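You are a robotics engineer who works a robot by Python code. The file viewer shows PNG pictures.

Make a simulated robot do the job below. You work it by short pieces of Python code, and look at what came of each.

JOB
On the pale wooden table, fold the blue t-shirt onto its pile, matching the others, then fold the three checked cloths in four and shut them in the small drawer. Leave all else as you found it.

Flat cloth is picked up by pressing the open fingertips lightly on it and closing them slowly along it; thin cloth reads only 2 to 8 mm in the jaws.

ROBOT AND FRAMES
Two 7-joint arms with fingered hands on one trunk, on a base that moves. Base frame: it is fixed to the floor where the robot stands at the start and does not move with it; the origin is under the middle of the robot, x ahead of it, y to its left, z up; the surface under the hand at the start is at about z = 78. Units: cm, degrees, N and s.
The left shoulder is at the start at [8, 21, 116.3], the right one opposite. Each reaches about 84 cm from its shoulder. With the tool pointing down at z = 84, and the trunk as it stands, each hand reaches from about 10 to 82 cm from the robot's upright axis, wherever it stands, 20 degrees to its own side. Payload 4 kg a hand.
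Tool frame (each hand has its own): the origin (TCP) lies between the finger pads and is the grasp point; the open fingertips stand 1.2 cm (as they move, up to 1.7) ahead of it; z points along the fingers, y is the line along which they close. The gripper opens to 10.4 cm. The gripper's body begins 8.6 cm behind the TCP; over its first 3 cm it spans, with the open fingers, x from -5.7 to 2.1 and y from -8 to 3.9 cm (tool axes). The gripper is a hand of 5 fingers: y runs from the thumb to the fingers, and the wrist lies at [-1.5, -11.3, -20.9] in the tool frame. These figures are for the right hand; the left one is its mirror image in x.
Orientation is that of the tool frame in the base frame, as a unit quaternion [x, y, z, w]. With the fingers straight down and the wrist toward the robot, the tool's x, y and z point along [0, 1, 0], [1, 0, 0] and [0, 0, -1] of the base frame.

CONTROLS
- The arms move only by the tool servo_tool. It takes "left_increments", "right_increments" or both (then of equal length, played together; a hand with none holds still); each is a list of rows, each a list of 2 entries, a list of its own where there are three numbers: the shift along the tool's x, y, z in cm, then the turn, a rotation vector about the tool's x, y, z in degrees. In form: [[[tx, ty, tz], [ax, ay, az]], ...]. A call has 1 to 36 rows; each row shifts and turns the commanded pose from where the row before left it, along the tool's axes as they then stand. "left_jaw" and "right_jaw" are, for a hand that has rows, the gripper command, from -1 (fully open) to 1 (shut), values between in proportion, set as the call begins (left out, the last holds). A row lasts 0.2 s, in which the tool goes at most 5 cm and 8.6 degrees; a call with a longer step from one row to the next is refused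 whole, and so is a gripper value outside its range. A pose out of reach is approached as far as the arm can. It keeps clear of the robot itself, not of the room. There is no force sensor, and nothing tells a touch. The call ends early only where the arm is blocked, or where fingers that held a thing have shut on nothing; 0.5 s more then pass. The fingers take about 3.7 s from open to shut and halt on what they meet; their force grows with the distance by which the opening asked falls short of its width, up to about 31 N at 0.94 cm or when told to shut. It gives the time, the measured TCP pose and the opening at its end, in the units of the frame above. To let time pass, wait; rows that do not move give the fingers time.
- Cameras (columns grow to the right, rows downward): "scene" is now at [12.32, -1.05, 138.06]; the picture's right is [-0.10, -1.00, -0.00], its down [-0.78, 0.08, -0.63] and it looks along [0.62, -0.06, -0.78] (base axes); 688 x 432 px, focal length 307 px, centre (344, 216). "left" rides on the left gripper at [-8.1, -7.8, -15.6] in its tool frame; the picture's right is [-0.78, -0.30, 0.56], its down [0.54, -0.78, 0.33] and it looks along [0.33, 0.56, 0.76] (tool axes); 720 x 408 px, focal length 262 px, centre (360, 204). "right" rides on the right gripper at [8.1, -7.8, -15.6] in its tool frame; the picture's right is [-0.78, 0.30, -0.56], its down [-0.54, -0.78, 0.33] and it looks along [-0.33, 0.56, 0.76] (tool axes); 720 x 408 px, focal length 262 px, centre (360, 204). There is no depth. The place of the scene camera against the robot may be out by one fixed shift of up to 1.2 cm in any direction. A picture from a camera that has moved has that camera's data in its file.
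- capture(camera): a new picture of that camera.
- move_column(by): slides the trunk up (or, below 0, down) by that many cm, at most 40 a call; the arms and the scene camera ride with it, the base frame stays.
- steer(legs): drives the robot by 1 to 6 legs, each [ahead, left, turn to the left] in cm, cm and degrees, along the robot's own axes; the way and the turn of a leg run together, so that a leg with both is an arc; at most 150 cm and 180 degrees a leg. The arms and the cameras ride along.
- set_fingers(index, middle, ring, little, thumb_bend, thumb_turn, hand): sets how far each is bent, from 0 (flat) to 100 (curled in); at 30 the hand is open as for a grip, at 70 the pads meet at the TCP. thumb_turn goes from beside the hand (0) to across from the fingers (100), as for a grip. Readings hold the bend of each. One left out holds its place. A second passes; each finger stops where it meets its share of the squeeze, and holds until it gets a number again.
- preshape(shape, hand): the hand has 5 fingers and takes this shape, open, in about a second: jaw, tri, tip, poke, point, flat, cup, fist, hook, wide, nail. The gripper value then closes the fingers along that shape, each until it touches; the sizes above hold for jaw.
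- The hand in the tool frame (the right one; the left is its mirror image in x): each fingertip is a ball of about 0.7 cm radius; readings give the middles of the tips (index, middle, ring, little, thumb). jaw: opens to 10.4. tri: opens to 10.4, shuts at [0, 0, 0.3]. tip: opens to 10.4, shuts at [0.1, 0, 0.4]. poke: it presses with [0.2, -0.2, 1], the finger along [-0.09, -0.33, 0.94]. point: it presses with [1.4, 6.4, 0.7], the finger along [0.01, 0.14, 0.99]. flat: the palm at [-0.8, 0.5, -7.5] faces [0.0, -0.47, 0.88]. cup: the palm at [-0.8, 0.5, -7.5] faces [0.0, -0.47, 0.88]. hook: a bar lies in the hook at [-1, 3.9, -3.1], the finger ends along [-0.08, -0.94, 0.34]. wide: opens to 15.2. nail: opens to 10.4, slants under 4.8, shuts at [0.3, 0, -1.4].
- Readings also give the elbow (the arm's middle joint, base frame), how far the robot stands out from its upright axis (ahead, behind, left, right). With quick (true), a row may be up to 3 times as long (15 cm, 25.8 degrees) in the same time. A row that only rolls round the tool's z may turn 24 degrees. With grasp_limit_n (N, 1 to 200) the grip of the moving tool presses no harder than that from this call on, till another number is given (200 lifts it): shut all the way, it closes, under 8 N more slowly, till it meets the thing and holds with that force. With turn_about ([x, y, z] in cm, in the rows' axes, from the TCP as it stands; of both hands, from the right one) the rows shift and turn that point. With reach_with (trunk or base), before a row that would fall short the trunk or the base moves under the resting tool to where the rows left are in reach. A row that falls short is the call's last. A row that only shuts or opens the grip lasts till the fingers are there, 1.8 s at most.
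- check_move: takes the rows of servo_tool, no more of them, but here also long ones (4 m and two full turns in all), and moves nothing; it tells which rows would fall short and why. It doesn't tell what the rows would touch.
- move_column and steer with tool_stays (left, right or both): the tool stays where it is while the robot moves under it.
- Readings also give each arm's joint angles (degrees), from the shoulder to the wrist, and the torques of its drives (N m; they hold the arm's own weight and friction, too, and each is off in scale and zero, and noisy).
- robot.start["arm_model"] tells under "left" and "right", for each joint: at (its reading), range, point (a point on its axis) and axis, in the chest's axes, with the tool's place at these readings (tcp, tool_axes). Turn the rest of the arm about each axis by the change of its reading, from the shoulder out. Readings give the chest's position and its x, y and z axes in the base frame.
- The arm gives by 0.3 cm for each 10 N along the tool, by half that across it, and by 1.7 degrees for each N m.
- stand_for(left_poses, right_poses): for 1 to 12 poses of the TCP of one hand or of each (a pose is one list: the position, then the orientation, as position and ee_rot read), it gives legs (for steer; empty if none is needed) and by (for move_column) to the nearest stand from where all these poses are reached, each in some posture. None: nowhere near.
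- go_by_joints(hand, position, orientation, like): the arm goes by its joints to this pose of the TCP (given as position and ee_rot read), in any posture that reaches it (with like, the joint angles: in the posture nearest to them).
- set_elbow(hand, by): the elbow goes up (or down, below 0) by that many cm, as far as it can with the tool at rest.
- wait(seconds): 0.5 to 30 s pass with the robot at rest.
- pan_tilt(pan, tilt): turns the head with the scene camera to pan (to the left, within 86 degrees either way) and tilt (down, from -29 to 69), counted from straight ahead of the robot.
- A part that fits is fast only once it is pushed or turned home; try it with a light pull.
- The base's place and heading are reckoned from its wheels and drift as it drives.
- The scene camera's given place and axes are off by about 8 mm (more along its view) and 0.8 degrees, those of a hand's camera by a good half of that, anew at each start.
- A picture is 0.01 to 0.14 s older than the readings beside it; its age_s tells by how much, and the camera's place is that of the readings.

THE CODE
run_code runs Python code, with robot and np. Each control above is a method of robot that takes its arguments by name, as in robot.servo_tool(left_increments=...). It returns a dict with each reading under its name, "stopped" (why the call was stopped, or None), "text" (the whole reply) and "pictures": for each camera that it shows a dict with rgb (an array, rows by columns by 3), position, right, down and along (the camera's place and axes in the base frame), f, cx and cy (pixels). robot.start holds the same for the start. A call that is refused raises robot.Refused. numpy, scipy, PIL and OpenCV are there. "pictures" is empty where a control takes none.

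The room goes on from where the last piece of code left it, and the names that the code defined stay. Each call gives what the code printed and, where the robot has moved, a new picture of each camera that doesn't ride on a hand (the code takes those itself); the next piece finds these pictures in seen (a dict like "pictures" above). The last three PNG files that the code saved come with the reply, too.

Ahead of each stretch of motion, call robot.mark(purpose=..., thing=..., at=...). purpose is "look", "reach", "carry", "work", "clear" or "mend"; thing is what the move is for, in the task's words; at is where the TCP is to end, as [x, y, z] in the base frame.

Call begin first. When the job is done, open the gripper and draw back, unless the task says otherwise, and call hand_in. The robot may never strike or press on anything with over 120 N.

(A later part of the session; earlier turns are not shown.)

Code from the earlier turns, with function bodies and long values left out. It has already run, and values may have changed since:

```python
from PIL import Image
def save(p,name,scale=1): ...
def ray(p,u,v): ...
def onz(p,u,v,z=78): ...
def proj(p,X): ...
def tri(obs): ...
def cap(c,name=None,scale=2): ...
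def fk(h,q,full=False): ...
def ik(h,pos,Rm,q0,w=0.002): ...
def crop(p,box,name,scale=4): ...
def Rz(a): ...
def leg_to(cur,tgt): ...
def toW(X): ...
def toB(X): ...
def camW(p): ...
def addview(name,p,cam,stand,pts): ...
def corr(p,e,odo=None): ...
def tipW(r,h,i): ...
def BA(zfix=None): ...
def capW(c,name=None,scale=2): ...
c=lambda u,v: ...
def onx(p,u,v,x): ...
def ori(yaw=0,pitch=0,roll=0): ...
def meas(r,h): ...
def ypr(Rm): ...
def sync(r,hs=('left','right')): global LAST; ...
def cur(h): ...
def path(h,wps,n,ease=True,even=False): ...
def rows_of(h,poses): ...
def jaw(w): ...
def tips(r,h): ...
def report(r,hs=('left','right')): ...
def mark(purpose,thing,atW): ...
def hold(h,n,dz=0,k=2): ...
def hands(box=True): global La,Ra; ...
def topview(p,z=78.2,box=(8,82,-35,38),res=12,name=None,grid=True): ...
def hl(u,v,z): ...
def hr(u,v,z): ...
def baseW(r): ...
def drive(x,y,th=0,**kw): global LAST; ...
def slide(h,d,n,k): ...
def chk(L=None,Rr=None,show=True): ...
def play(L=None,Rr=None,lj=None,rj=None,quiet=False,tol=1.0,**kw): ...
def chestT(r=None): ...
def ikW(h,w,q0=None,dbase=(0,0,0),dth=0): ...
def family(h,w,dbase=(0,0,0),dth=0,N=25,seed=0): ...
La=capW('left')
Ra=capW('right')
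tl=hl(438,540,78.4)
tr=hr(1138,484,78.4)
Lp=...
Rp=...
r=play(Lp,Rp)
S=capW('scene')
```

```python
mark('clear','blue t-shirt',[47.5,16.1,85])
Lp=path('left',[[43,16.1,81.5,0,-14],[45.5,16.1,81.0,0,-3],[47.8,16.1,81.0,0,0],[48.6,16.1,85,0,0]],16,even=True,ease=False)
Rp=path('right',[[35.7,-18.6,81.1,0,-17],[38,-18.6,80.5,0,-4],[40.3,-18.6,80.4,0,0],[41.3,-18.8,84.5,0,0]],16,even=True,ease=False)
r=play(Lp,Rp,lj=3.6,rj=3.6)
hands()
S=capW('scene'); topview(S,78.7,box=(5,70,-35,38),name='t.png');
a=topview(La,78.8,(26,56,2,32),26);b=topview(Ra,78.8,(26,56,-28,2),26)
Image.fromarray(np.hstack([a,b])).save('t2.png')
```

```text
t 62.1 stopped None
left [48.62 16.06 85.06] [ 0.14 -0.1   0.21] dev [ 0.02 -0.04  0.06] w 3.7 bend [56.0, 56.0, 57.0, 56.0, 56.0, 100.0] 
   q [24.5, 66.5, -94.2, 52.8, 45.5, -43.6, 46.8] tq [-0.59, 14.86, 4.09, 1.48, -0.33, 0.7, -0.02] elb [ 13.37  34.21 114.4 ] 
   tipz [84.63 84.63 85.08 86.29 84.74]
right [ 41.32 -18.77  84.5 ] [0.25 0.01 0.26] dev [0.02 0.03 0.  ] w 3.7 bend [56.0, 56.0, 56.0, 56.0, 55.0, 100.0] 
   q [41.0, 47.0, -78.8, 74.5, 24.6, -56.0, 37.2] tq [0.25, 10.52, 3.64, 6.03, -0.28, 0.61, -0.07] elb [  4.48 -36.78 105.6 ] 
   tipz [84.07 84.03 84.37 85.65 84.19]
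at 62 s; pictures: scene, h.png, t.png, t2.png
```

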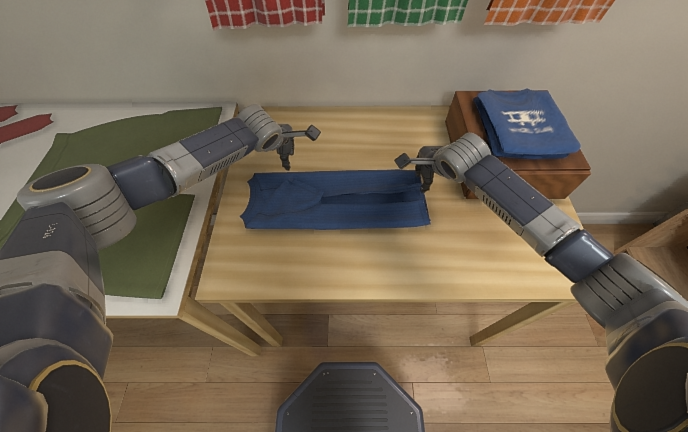

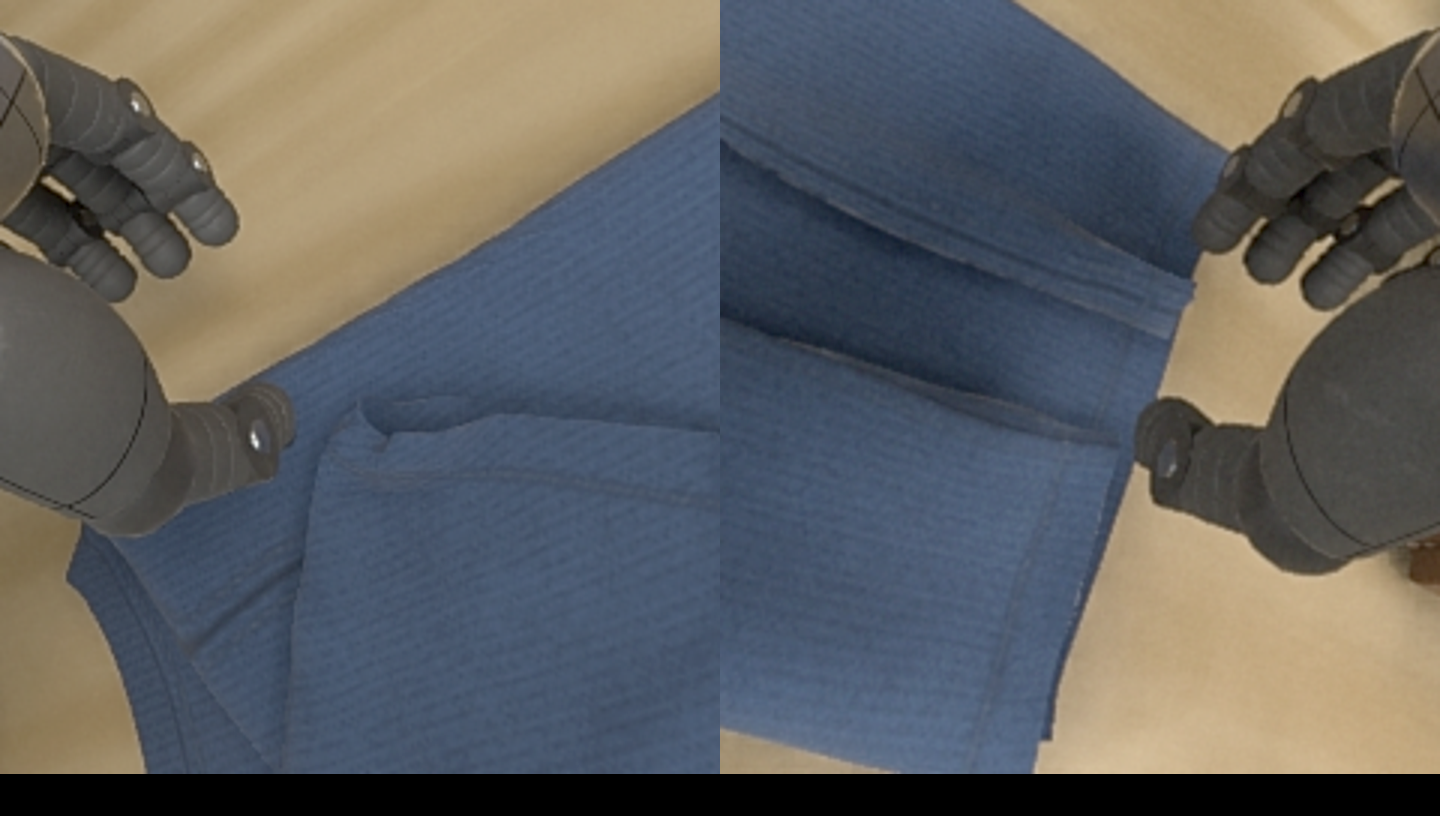

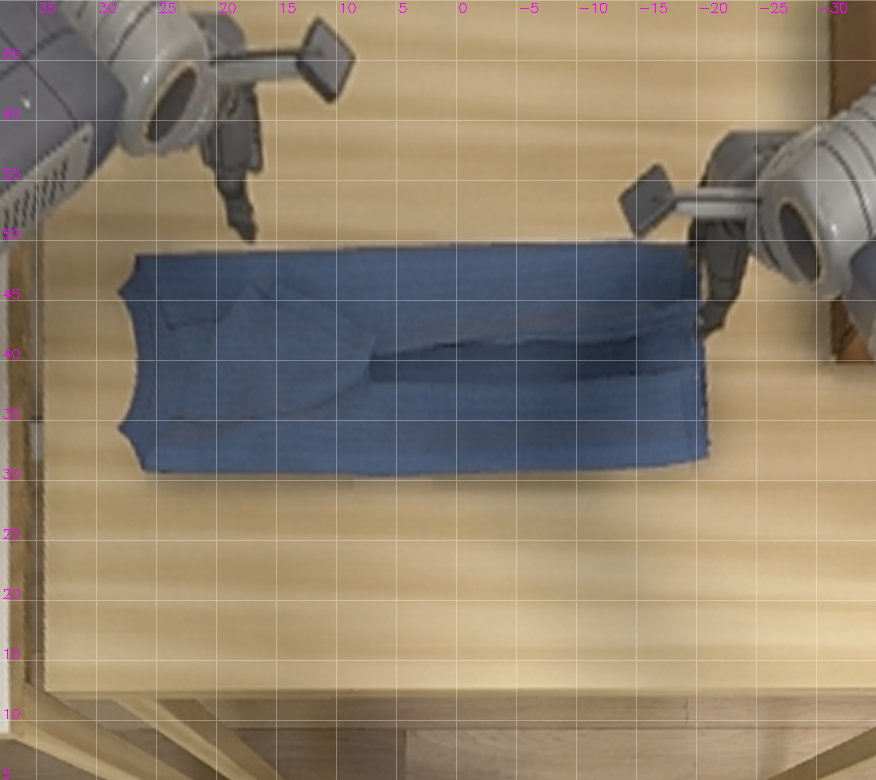

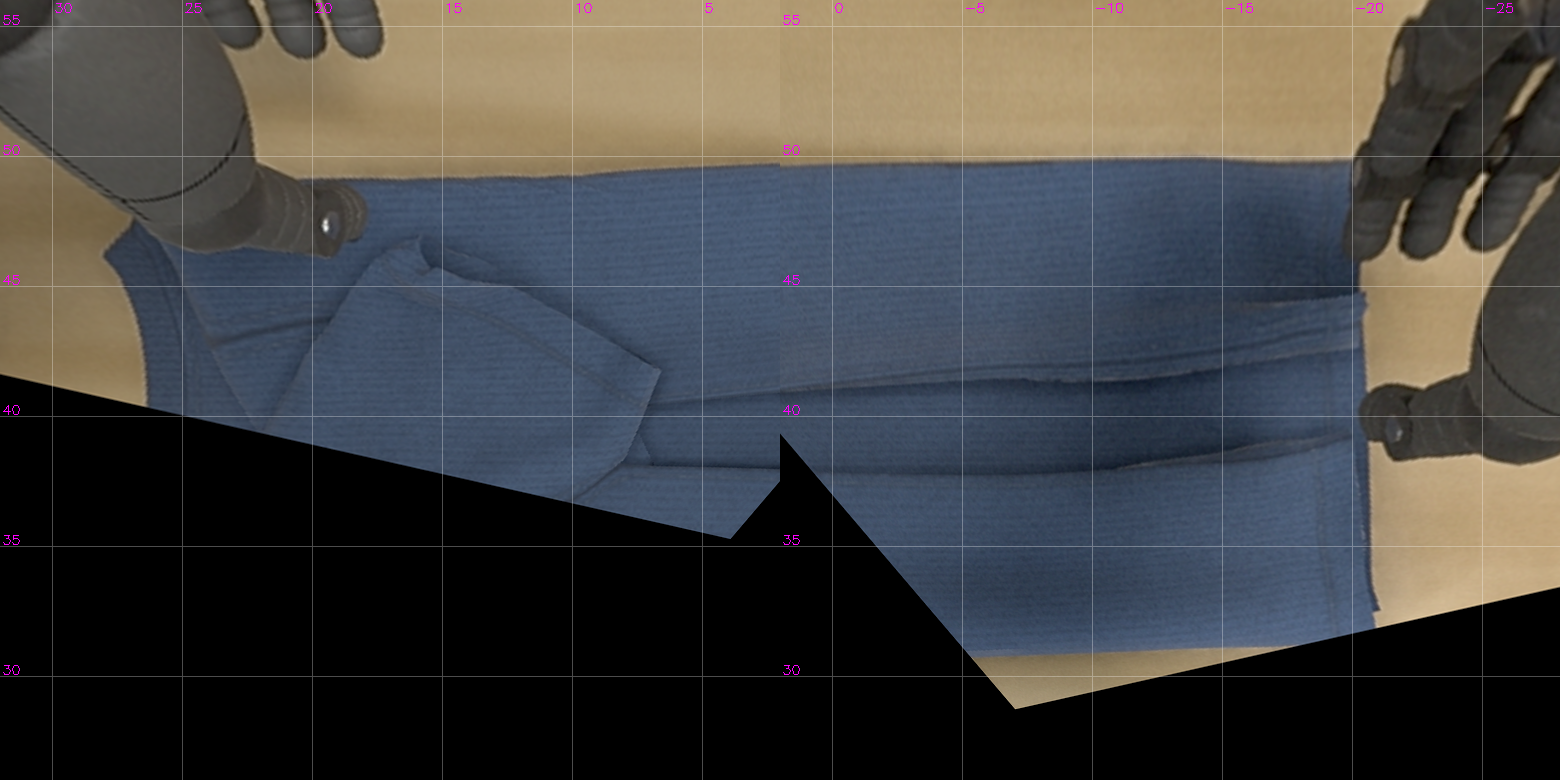

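```python
for z in (15,25):
    print(z,[onz(S,u,v,z)[:2]-baseW(LAST)[:2] for u,v in [(325,363),(378,363),(279,407),(422,403)]])
print('legs',[onz(S,u,v,0) for u,v in [(283,344),(277,347),(261,355),(471,343),(477,346)]])
qL=np.array(LAST['left_joint angles']);qR=np.array(LAST['right_joint angles'])
b=baseW(LAST)
for bx,by in [(-2,0),(-2,2),(0,0)]:
    db=(bx-b[0],by-b[1],0);print(bx,by)
    q=qL
    for w in [[47.5,0,88,-45],[47.5,-18.5,79.3,-90],[47.5,3,97,-90,15],[47.5,24,81.5,-90,25],[47.5,30,81,-90,0]]:
        q,e=ikW('left',w,q,db);print(' L',w,q.round(),round(e,2))
    q=qR
    for w in [[36,-18,85,45],[33.3,-18.5,79.3,90],[33,3,97,90,-15],[33,24,81.5,90,-25],[33,30,81,90,0]]:
        q,e=ikW('right',w,q,db);print(' R',w,q.round(),round(e,2))
```

```text
15 [array([25.42,  9.01]), array([ 25.5, -11.6]), array([10.8 , 25.26]), array([ 12.3 , -26.95])]
25 [array([24.36,  8.34]), array([ 24.44, -10.7 ]), array([10.86, 23.35]), array([ 12.25, -24.89])]
legs [array([15.65, 29.06,  0.  ]), array([14.39, 31.6 ,  0.  ]), array([11.1 , 38.26,  0.  ]), array([ 16.34, -54.8 ,   0.  ]), array([ 15.11, -57.18,   0.  ])]
-2 0
 L [47.5, 0, 88, -45] [  29.   69. -106.   88.   50.  -41.   31.] 0.0
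 L [47.5, -18.5, 79.3, -90] [-19.  58. -71.  27.  93. -47. -63.] 0.01
 L [47.5, 3, 97, -90, 15] [ 35.  56. -70.  77.  96. -70. -62.] 0.0
 L [47.5, 24, 81.5, -90, 25] [  43.   50.  -63.   30.  106.  -91. -117.] 0.0
 L [47.5, 30, 81, -90, 0] [  51.   53.  -73.   48.   89.  -82. -102.] 0.0
 R [36, -18, 85, 45] [  71.   76. -130.  110.   46.  -23.   18.] 0.0
 R [33.3, -18.5, 79.3, 90] [  74.   57. -117.   90.   93.  -53.  -79.] 0.0
 R [33, 3, 97, 90, -15] [ 19.  79. -95. 103.  81. -66.  -6.] 0.0
 R [33, 24, 81.5, 90, -25] [-38.  68. -93.  36.  83. -59. -15.] 0.0
 R [33, 30, 81, 90, 0] [-30.  61. -88.  43.  82. -34. -22.] 0.0
-2 2
 L [47.5, 0, 88, -45] [  25.   69. -104.   87.   49.  -42.   33.] 0.0
 L [47.5, -18.5, 79.3, -90] [-25.  59. -66.  20.  93. -47. -66.] 0.01
 L [47.5, 3, 97, -90, 15] [ 32.  54. -68.  77.  93. -70. -60.] 0.0
 L [47.5, 24, 81.5, -90, 25] [  42.   47.  -60.   34.  103.  -90. -114.] 0.0
 L [47.5, 30, 81, -90, 0] [ 50.  50. -70.  51.  85. -82. -99.] 0.0
 R [36, -18, 85, 45] [  68.   83. -135.  109.   44.  -15.   26.] 0.0
 R [33.3, -18.5, 79.3, 90] [  75.   59. -118.   89.   97.  -53.  -83.] 0.0
 R [33, 3, 97, 90, -15] [ 24.  80. -96. 106.  82. -65.  -8.] 0.0
 R [33, 24, 81.5, 90, -25] [-33.  68. -96.  43.  82. -58. -12.] 0.0
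 R [33, 30, 81, 90, 0] [-25.  60. -92.  49.  80. -34. -19.] 0.0
0 0
 L [47.5, 0, 88, -45] [  30.   69. -107.   93.   46.  -42.   35.] 0.0
 L [47.5, -18.5, 79.3, -90] [-16.  56. -75.  35.  90. -45. -56.] 0.01
 L [47.5, 3, 97, -90, 15] [ 39.  55. -74.  82.  96. -69. -60.] 0.0
 L [47.5, 24, 81.5, -90, 25] [  49.   47.  -67.   38.  106.  -90. -114.] 0.0
 L [47.5, 30, 81, -90, 0] [  56.   51.  -76.   54.   88.  -82. -100.] 0.0
 R [36, -18, 85, 45] [  74.   76. -133.  113.   40.  -23.   23.] 0.0
 R [33.3, -18.5, 79.3, 90] [  78.   57. -121.   94.   92.  -52.  -78.] 0.0
 R [33, 3, 97, 90, -15] [ 20.  78. -95. 107.  78. -67.  -2.] 0.0
 R [33, 24, 81.5, 90, -25] [-37.  67. -94.  40.  80. -59. -11.] 0.0
 R [33, 30, 81, 90, 0] [-30.  60. -90.  47.  76. -34. -15.] 0.0
at 62 s; pictures: none, as the robot has not moved
```

```python
mark('reach','blue t-shirt, hem corners',[47.3,-17.5,79.3])
r=drive(-1,0,0,tool_stays='both')
Lp=path('left',[[48,2,88,-40],[47.4,-14,85.5,-82],[47.3,-17.4,82.5,-90]],18)
Rp=path('right',[[35.5,-19.5,85.5,40],[33.8,-18.6,84.5,80],[33.6,-18.0,82.5,90]],18,even=True)
r=play(Lp,Rp,lj=3.8,rj=3.8)
hands()
a=topview(La,78.6,(28,58,-28,2),26);b=topview(Ra,78.6,(22,52,-28,2),26)
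Image.fromarray(np.hstack([a,b])).save('t2.png')
```

```text
base [-0.44 -0.33 -0.2 ] None
Traceback (most recent call last):
  File "code33", line 6, in <module>
    r=play(Lp,Rp,lj=3.8,rj=3.8)
  File "code23", line 14, in play
    r=_play0(L,Rr,lj,rj,quiet=quiet,**kw)
  File "code11", line 48, in play
    r=robot.servo_tool(**a,**kw); LAST=r
Refused: row 8 steps farther than a row can; nothing moved
at 66 s; pictures: scene
```

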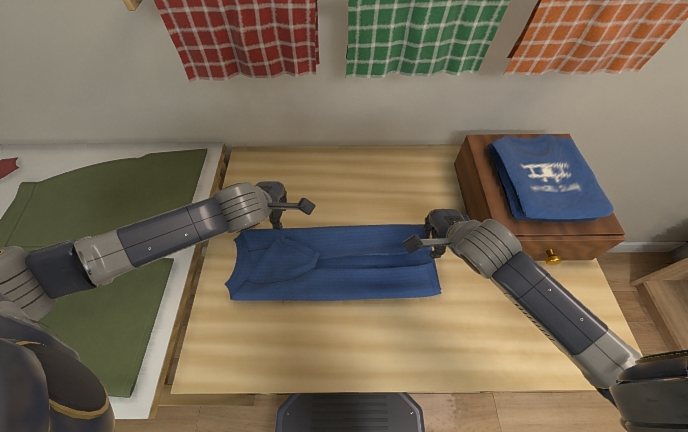

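```python
def steps(h,ps):
    rw=np.array(rows_of(h,ps)[0]); return np.linalg.norm(rw[:,0],axis=1).max().round(1),np.linalg.norm(rw[:,1],axis=1).max().round(1)
Lp=path('left',[[48,2,88,-40],[47.4,-14,85.5,-82],[47.3,-17.4,82.5,-90]],20)
Rp=path('right',[[36,-19.5,85.5,35],[34,-18.6,84.5,68],[33.6,-18.0,82.5,90]],20,even=True)
print(steps('left',Lp),steps('right',Rp))
r=play(Lp,Rp,lj=3.8,rj=3.8)
hands()
a=topview(La,78.6,(28,58,-28,2),26);b=topview(Ra,78.6,(22,52,-28,2),26)
Image.fromarray(np.hstack([a,b])).save('t2.png')
```

```text
(np.float64(2.4), np.float64(6.5)) (np.float64(0.9), np.float64(7.2))
t 71.2 stopped None
left [ 47.33 -17.43  82.5 ] [-89.71  -0.08  -0.22] dev [ 0.03 -0.03  0.  ] w 3.89 bend [55.0, 55.0, 56.0, 55.0, 55.0, 100.0] 
   q [-8.2, 64.2, -93.0, 44.6, 102.9, -41.6, -50.5] tq [0.37, 13.39, 3.39, 2.08, 0.41, 0.65, 0.0] elb [ 34.61  18.78 113.3 ] 
   tipz [82.16 82.11 82.47 83.67 82.22]
right [ 33.62 -18.15  82.47] [89.82  0.07 -0.15] dev [ 0.02 -0.15 -0.03] w 3.83 bend [56.0, 55.0, 55.0, 55.0, 55.0, 100.0] 
   q [66.7, 73.3, -127.1, 97.6, 108.4, -38.4, -76.4] tq [0.62, 8.48, 3.58, 4.42, 0.42, 0.21, -0.06] elb [ 17.36 -48.65 118.8 ] 
   tipz [82.03 82.06 82.36 83.75 82.13]
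at 71 s; pictures: scene, h.png, t2.png
```

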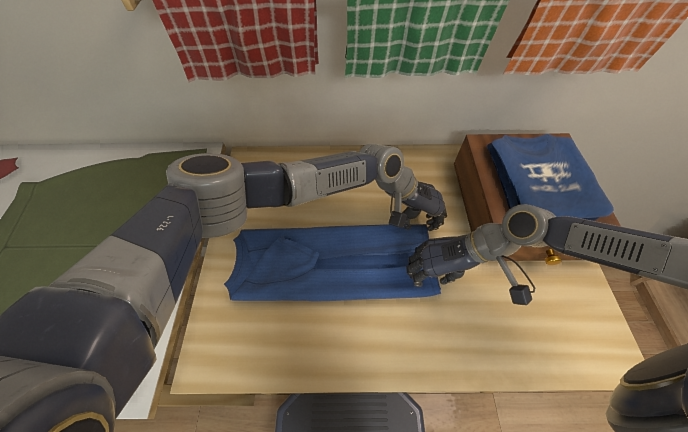

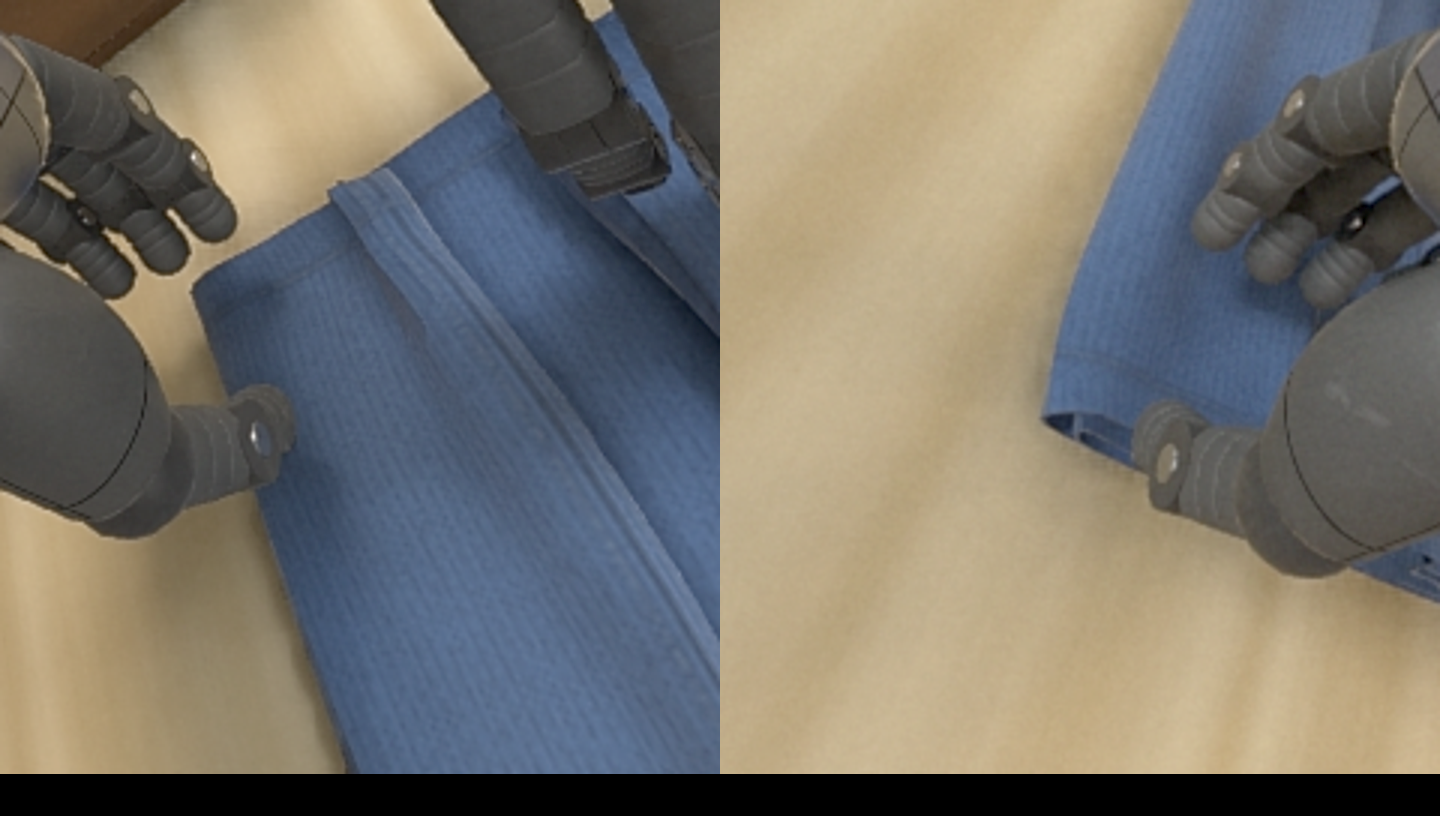

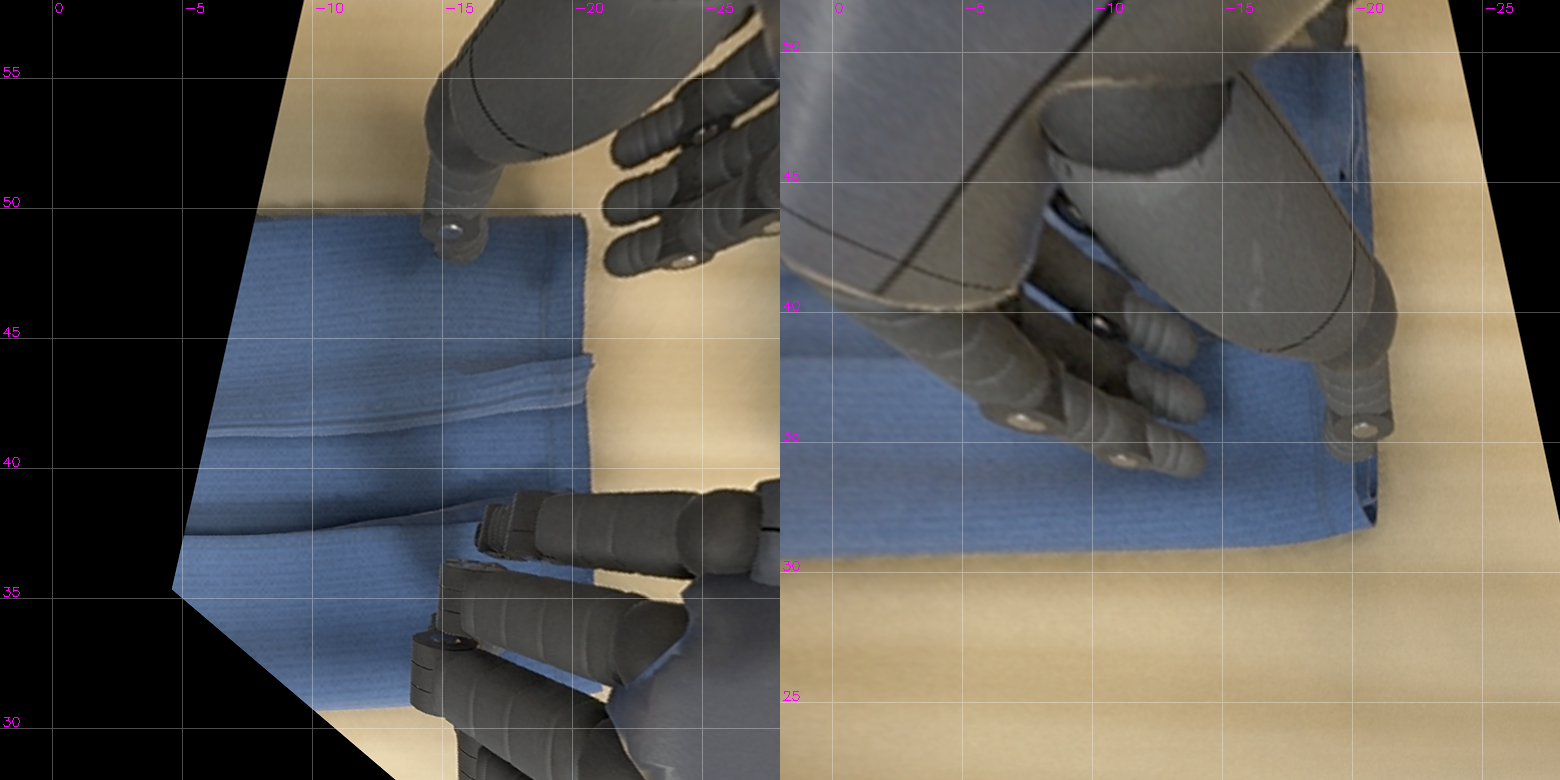

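```python
r=play(path('left',[[47.3,-17.4,79.15,-90]],5),path('right',[[33.7,-17.8,79.15,90]],5))
mark('work','blue t-shirt, fold the hem up to the collar',[47,22.3,82])
r=play(slide('left',[0,1.6,-0.05],8,7),slide('right',[0,1.6,-0.05],8,7),lj=0,rj=0)
print(r['left_fingertips'],r['right_fingertips'])
hands()
S=capW('scene'); topview(S,78.7,box=(5,70,-35,38),name='t.png');
```

```text
t 72.7 stopped None
left [ 47.32 -17.49  79.54] [-89.57   0.18  -0.19] dev [ 0.02 -0.09  0.39] w 3.93 bend [56.0, 56.0, 56.0, 55.0, 55.0, 100.0] 
   q [-11.4, 60.4, -90.0, 37.8, 104.3, -40.7, -57.0] tq [-1.03, 11.4, 1.55, 0.95, 0.09, 0.21, -0.02] elb [ 33.52  17.48 111.6 ] 
   tipz [79.21 79.24 79.52 80.72 79.28]
right [ 33.68 -17.8   79.45] [89.82  0.28 -0.22] dev [-0.02  0.    0.3 ] w 3.86 bend [57.0, 56.0, 55.0, 55.0, 55.0, 100.0] 
   q [65.4, 68.7, -128.7, 92.3, 108.3, -37.2, -80.0] tq [0.48, 7.0, 2.66, 2.33, 0.04, 0.25, -0.22] elb [ 17.7  -47.76 116.6 ] 
   tipz [79.03 79.25 79.35 80.75 79.1 ]
t 74.8 stopped None
left [ 47.32 -15.97  79.65] [-89.97   0.32  -0.12] dev [ 0.02 -0.17  0.55] w 0.0 bend [66.0, 70.0, 72.0, 72.0, 70.0, 100.0] 
   q [-7.8, 60.7, -92.2, 41.2, 104.7, -40.6, -57.1] tq [0.59, 9.08, 0.43, 0.5, -0.37, 0.02, -0.08] elb [ 33.72  19.12 111.7 ] 
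   tipz [79.18 79.08 79.61 80.87 79.23]
right [ 33.69 -16.21  79.45] [89.92  0.21 -0.44] dev [-0.01 -0.01  0.35] w 0.07 bend [70.0, 70.0, 71.0, 71.0, 70.0, 100.0] 
   q [62.8, 68.6, -128.9, 93.2, 106.2, -35.2, -76.0] tq [-0.06, 6.92, 1.88, 2.27, -0.03, 0.21, -0.1] elb [ 18.93 -47.22 116.5 ] 
   tipz [79.18 78.96 79.5  80.72 79.11]
[[-0.61, 0.62, 0.47], [1.13, 0.45, 0.57], [2.7, 0.05, 0.03], [4.24, 0.13, -1.23], [-0.06, -1.07, 0.41]] [[0.53, 0.75, 0.27], [-1.12, 0.55, 0.5], [-2.87, 0.19, -0.03], [-4.23, 0.38, -1.24], [-0.09, -0.81, 0.34]]
at 75 s; pictures: scene, h.png, t.png
```

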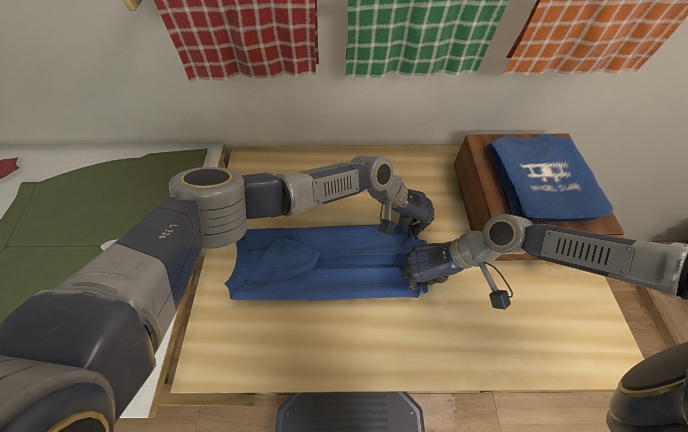

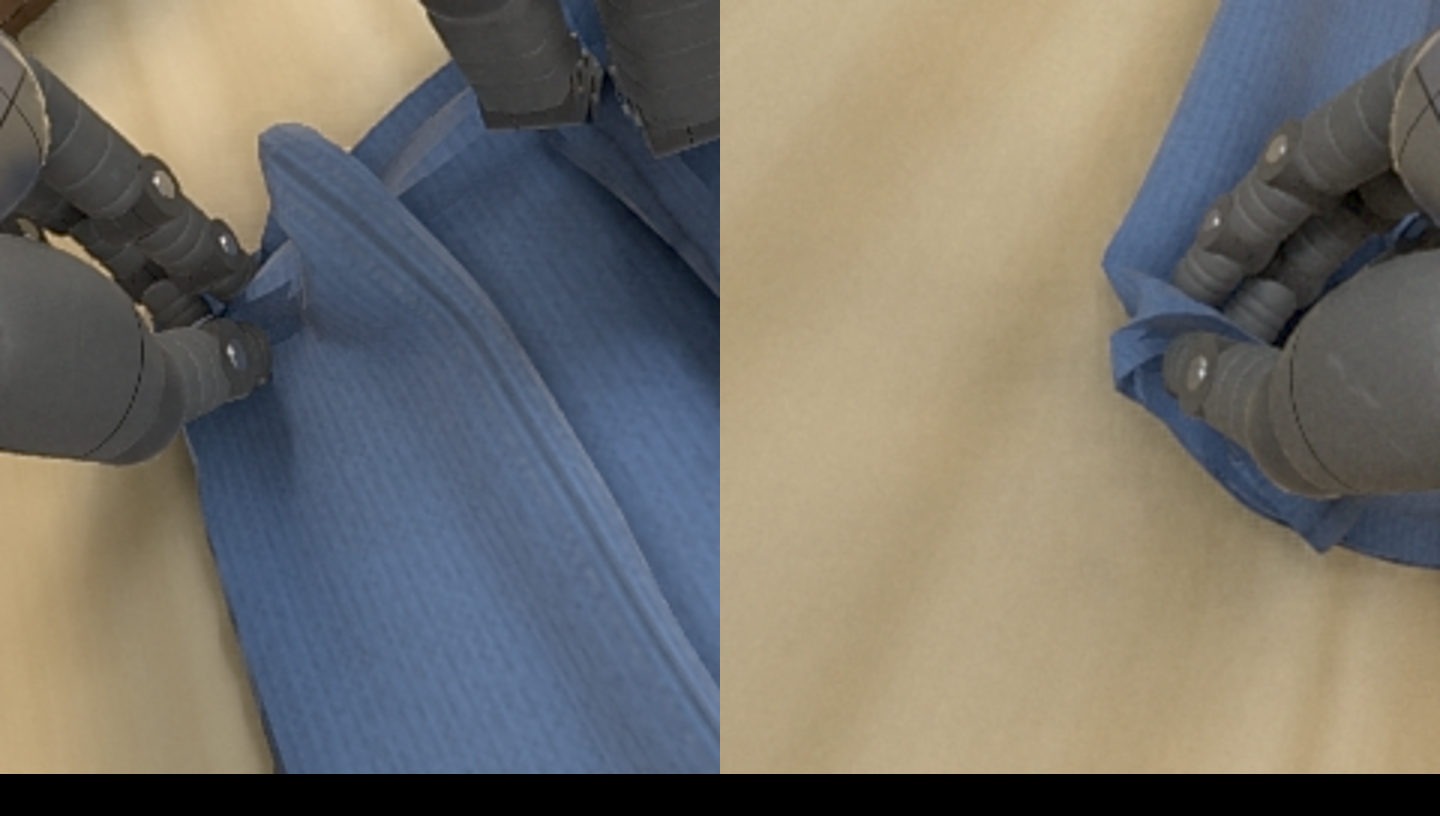

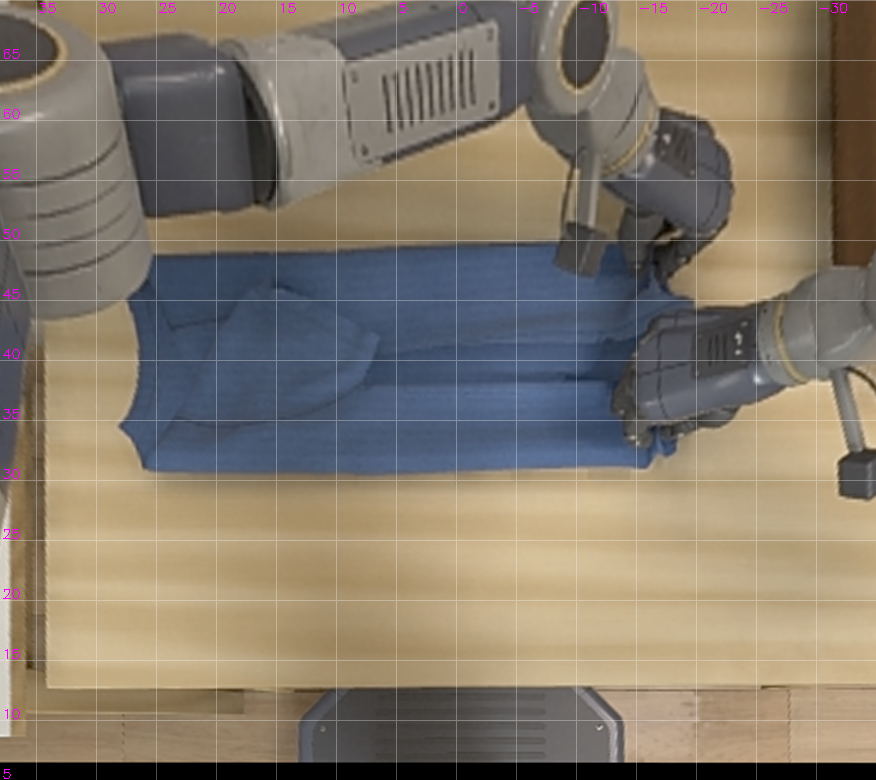

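```python
r=play(path('left',[[47.25,-13,84,-90,2],[47.1,-6.5,89.5,-90,7]],8),path('right',[[33.65,-13.2,84,90,-2],[33.5,-6.7,89.5,90,-7]],8))
hands()
chk(path('left',[[47,3,93.3,-90,14],[46.8,12,90.5,-90,21],[46.7,18.5,85.8,-90,26],[46.6,22.2,82.6,-90,28]],14),path('right',[[33.4,2.8,93.3,90,-14],[33.2,11.8,90.5,90,-21],[33.1,18.3,85.8,90,-26],[33,22,82.6,90,-28]],14))
```

```text
t 78.2 stopped None
left [47.09 -6.48 89.6 ] [-89.99   7.25  -0.18] dev [-0.01  0.02  0.1 ] w 0.0 bend [65.0, 70.0, 72.0, 72.0, 70.0, 100.0] 
   q [21.2, 66.7, -95.1, 72.1, 103.7, -45.8, -53.0] tq [-0.86, 11.48, 4.75, 2.07, 0.51, 0.65, 0.05] elb [ 32.63  32.52 114.4 ] 
   tipz [89.26 89.1  89.62 90.82 89.12]
right [33.55 -6.72 89.55] [89.89 -6.82  0.02] dev [ 0.05 -0.02  0.05] w 0.0 bend [66.0, 69.0, 72.0, 72.0, 71.0, 100.0] 
   q [37.3, 90.2, -124.0, 109.5, 91.8, -29.5, -25.0] tq [1.17, 8.31, 3.71, 2.73, 0.19, 0.57, -0.11] elb [ 30.2  -40.85 127.3 ] 
   tipz [88.94 89.04 89.56 90.68 89.38]
every row is in reach
at 78 s; pictures: scene, h.png
```

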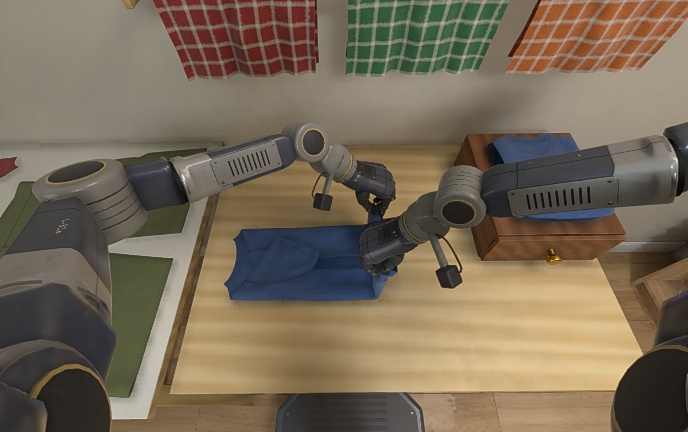

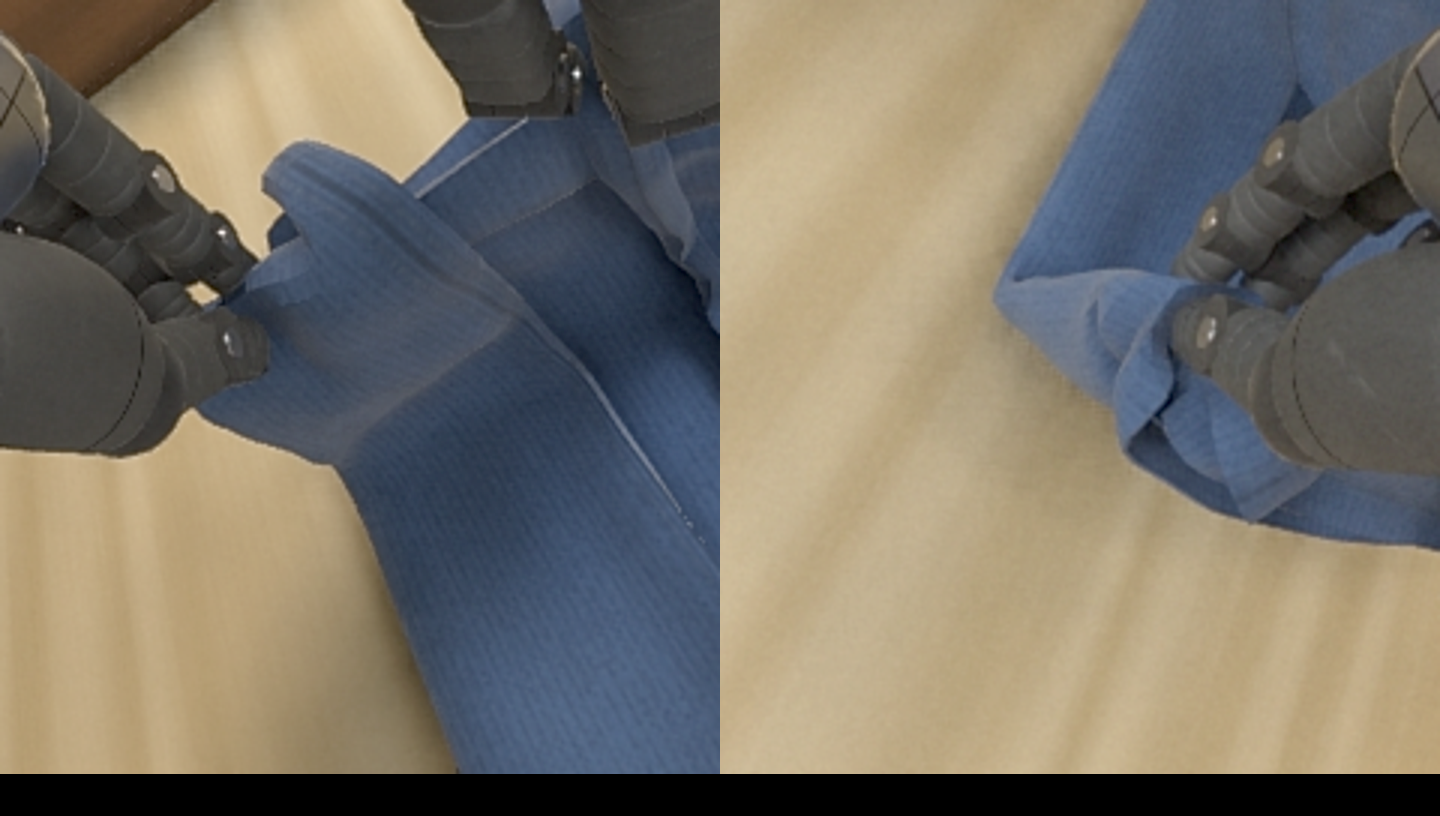

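```python
r=play(path('left',[[47,3,93.3,-90,14],[46.8,12,90.5,-90,21],[46.7,18.5,85.8,-90,26],[46.6,22.2,82.6,-90,28]],16),path('right',[[33.4,2.8,93.3,90,-14],[33.2,11.8,90.5,90,-21],[33.1,18.3,85.8,90,-26],[33,22,82.6,90,-28]],16))
hands()
S=capW('scene'); topview(S,79.2,box=(20,60,-10,38),res=18,name='t.png');
a=topview(La,79.2,(24,54,0,32),24);b=topview(Ra,79.2,(24,54,0,32),24)
Image.fromarray(np.hstack([a,b])).save('t2.png')
```

```text
t 82.3 stopped None
left [46.58 22.25 82.6 ] [-89.78  28.04  -0.09] dev [-0.02  0.05  0.  ] w 0.0 bend [65.0, 70.0, 72.0, 72.0, 70.0, 100.0] 
   q [53.0, 51.9, -85.6, 41.5, 124.7, -84.5, -115.2] tq [-0.55, 11.49, 3.05, 3.0, 1.01, -0.3, 0.04] elb [ 20.15  40.66 107.7 ] 
   tipz [82.4  82.28 82.62 83.74 81.99]
right [33.04 21.96 82.61] [ 89.86 -28.11   0.15] dev [ 0.04 -0.04  0.01] w 0.0 bend [66.0, 69.0, 72.0, 72.0, 71.0, 100.0] 
   q [-36.8, 76.2, -113.6, 43.2, 99.3, -55.0, -9.6] tq [1.06, 14.83, 2.82, 0.4, 0.04, 0.27, -0.05] elb [ 32.08  -5.24 120.  ] 
   tipz [81.68 81.91 82.63 83.59 82.51]
at 82 s; pictures: scene, h.png, t.png, t2.png
```

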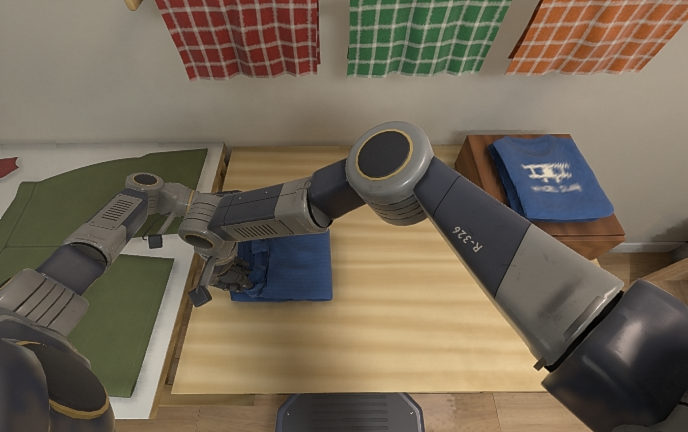

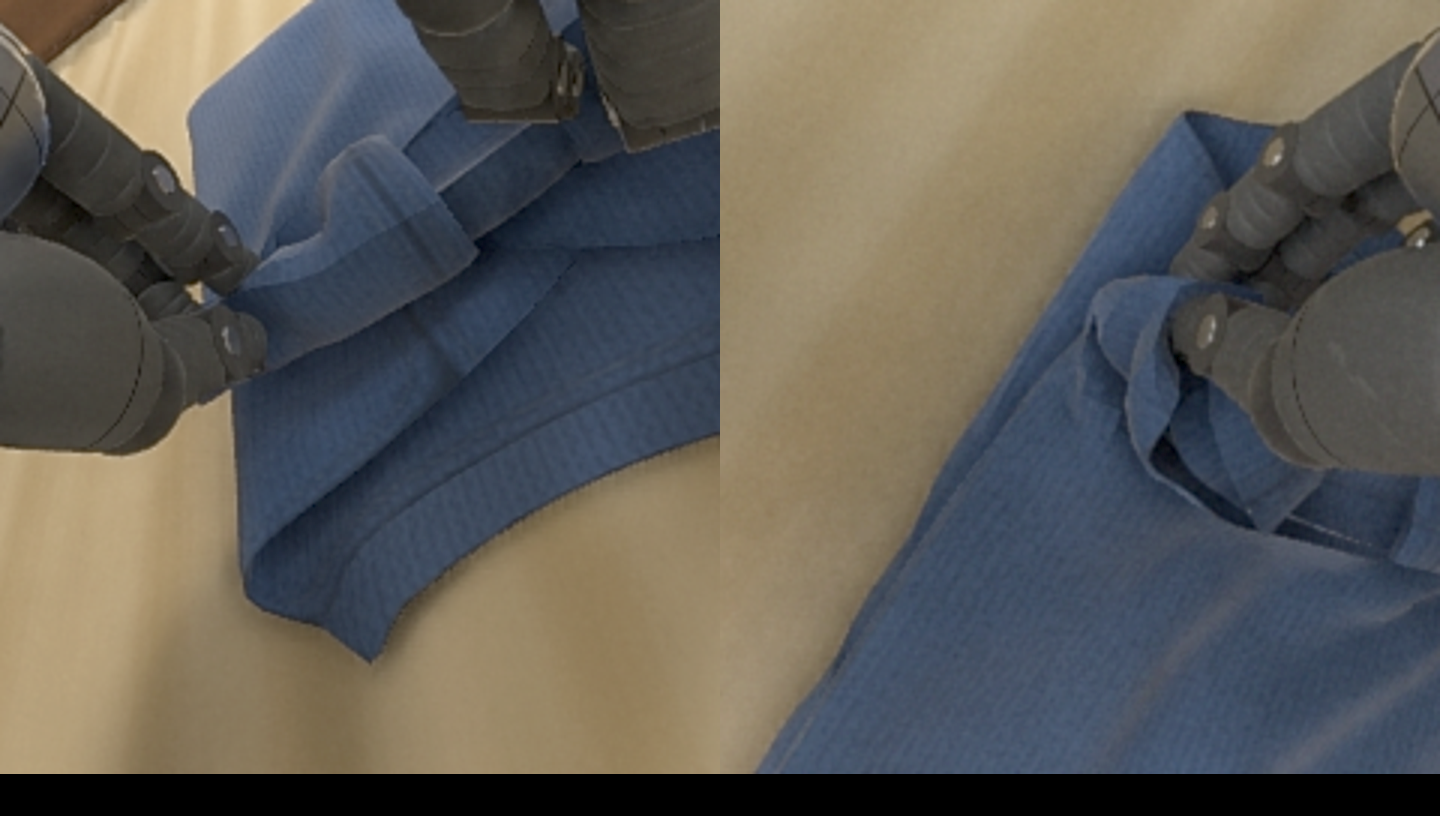

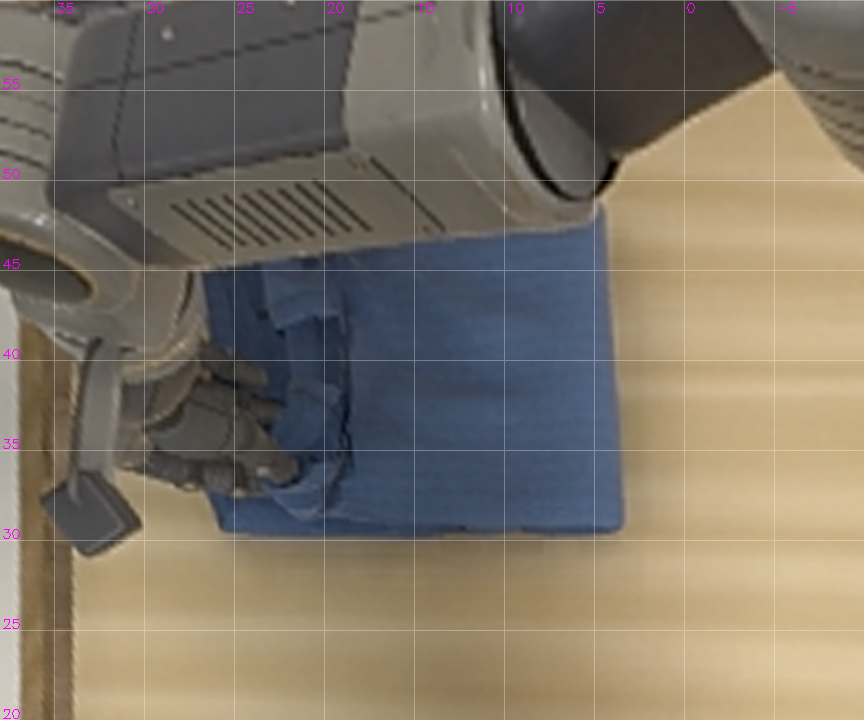

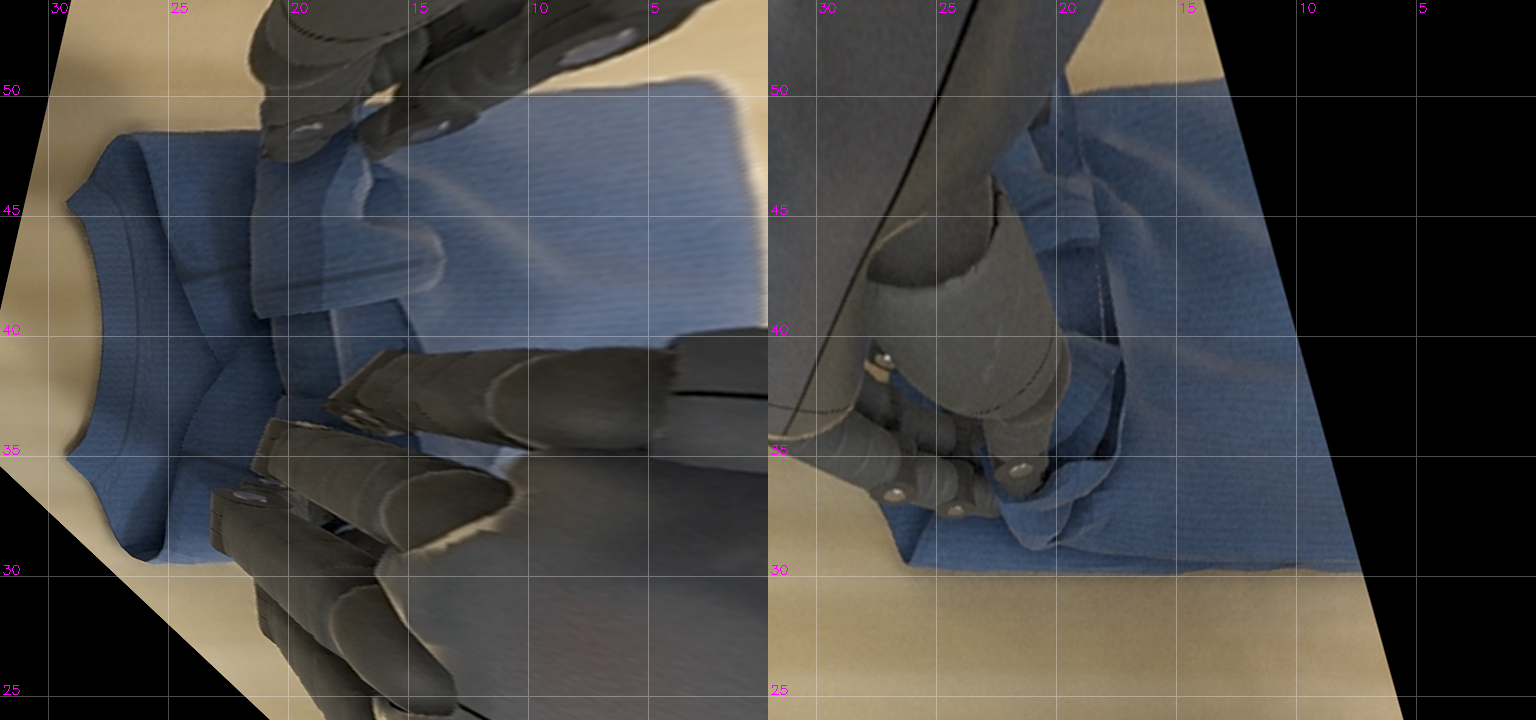

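```python
mark('clear','blue t-shirt',[46.5,30,85])
Lp=path('left',[[46.6,23.6,82,-90,15],[46.5,26.2,81.3,-90,3],[46.5,29,81.2,-90,0],[46.5,30,85.5,-90,0]],16,even=True,ease=False)
Rp=path('right',[[33.1,23.4,82,90,-15],[33.3,26,81.25,90,-3],[33.4,28.8,81.1,90,0],[33.4,29.6,85.5,90,0]],16,even=True,ease=False)
r=play(Lp,Rp,lj=3.8,rj=3.8)
hands()
S=capW('scene'); topview(S,79.2,box=(20,60,-10,38),res=18,name='t.png');
a=topview(La,79.2,(24,54,0,32),24);b=topview(Ra,79.2,(24,54,0,32),24)
Image.fromarray(np.hstack([a,b])).save('t2.png')
```

```text
t 86.1 stopped None
left [46.48 30.05 85.56] [-89.82   0.32  -0.12] dev [-0.02  0.05  0.06] w 3.89 bend [55.0, 56.0, 56.0, 55.0, 55.0, 100.0] 
   q [61.6, 65.4, -95.4, 62.5, 108.7, -74.5, -95.5] tq [-0.92, 12.2, 4.27, 1.75, 0.87, -0.06, -0.06] elb [ 18.9   45.73 114.  ] 
   tipz [85.16 85.21 85.6  86.75 85.25]
right [33.44 29.58 85.48] [90.03 -0.07  0.15] dev [ 0.04 -0.02 -0.02] w 3.96 bend [55.0, 55.0, 55.0, 55.0, 55.0, 100.0] 
   q [-27.9, 74.1, -108.5, 53.3, 95.0, -29.2, -11.0] tq [0.6, 13.56, 4.2, 1.08, 0.16, 0.6, -0.12] elb [ 33.96  -9.4  118.7 ] 
   tipz [85.04 85.02 85.4  86.7  85.13]
at 86 s; pictures: scene, h.png, t.png, t2.png
```

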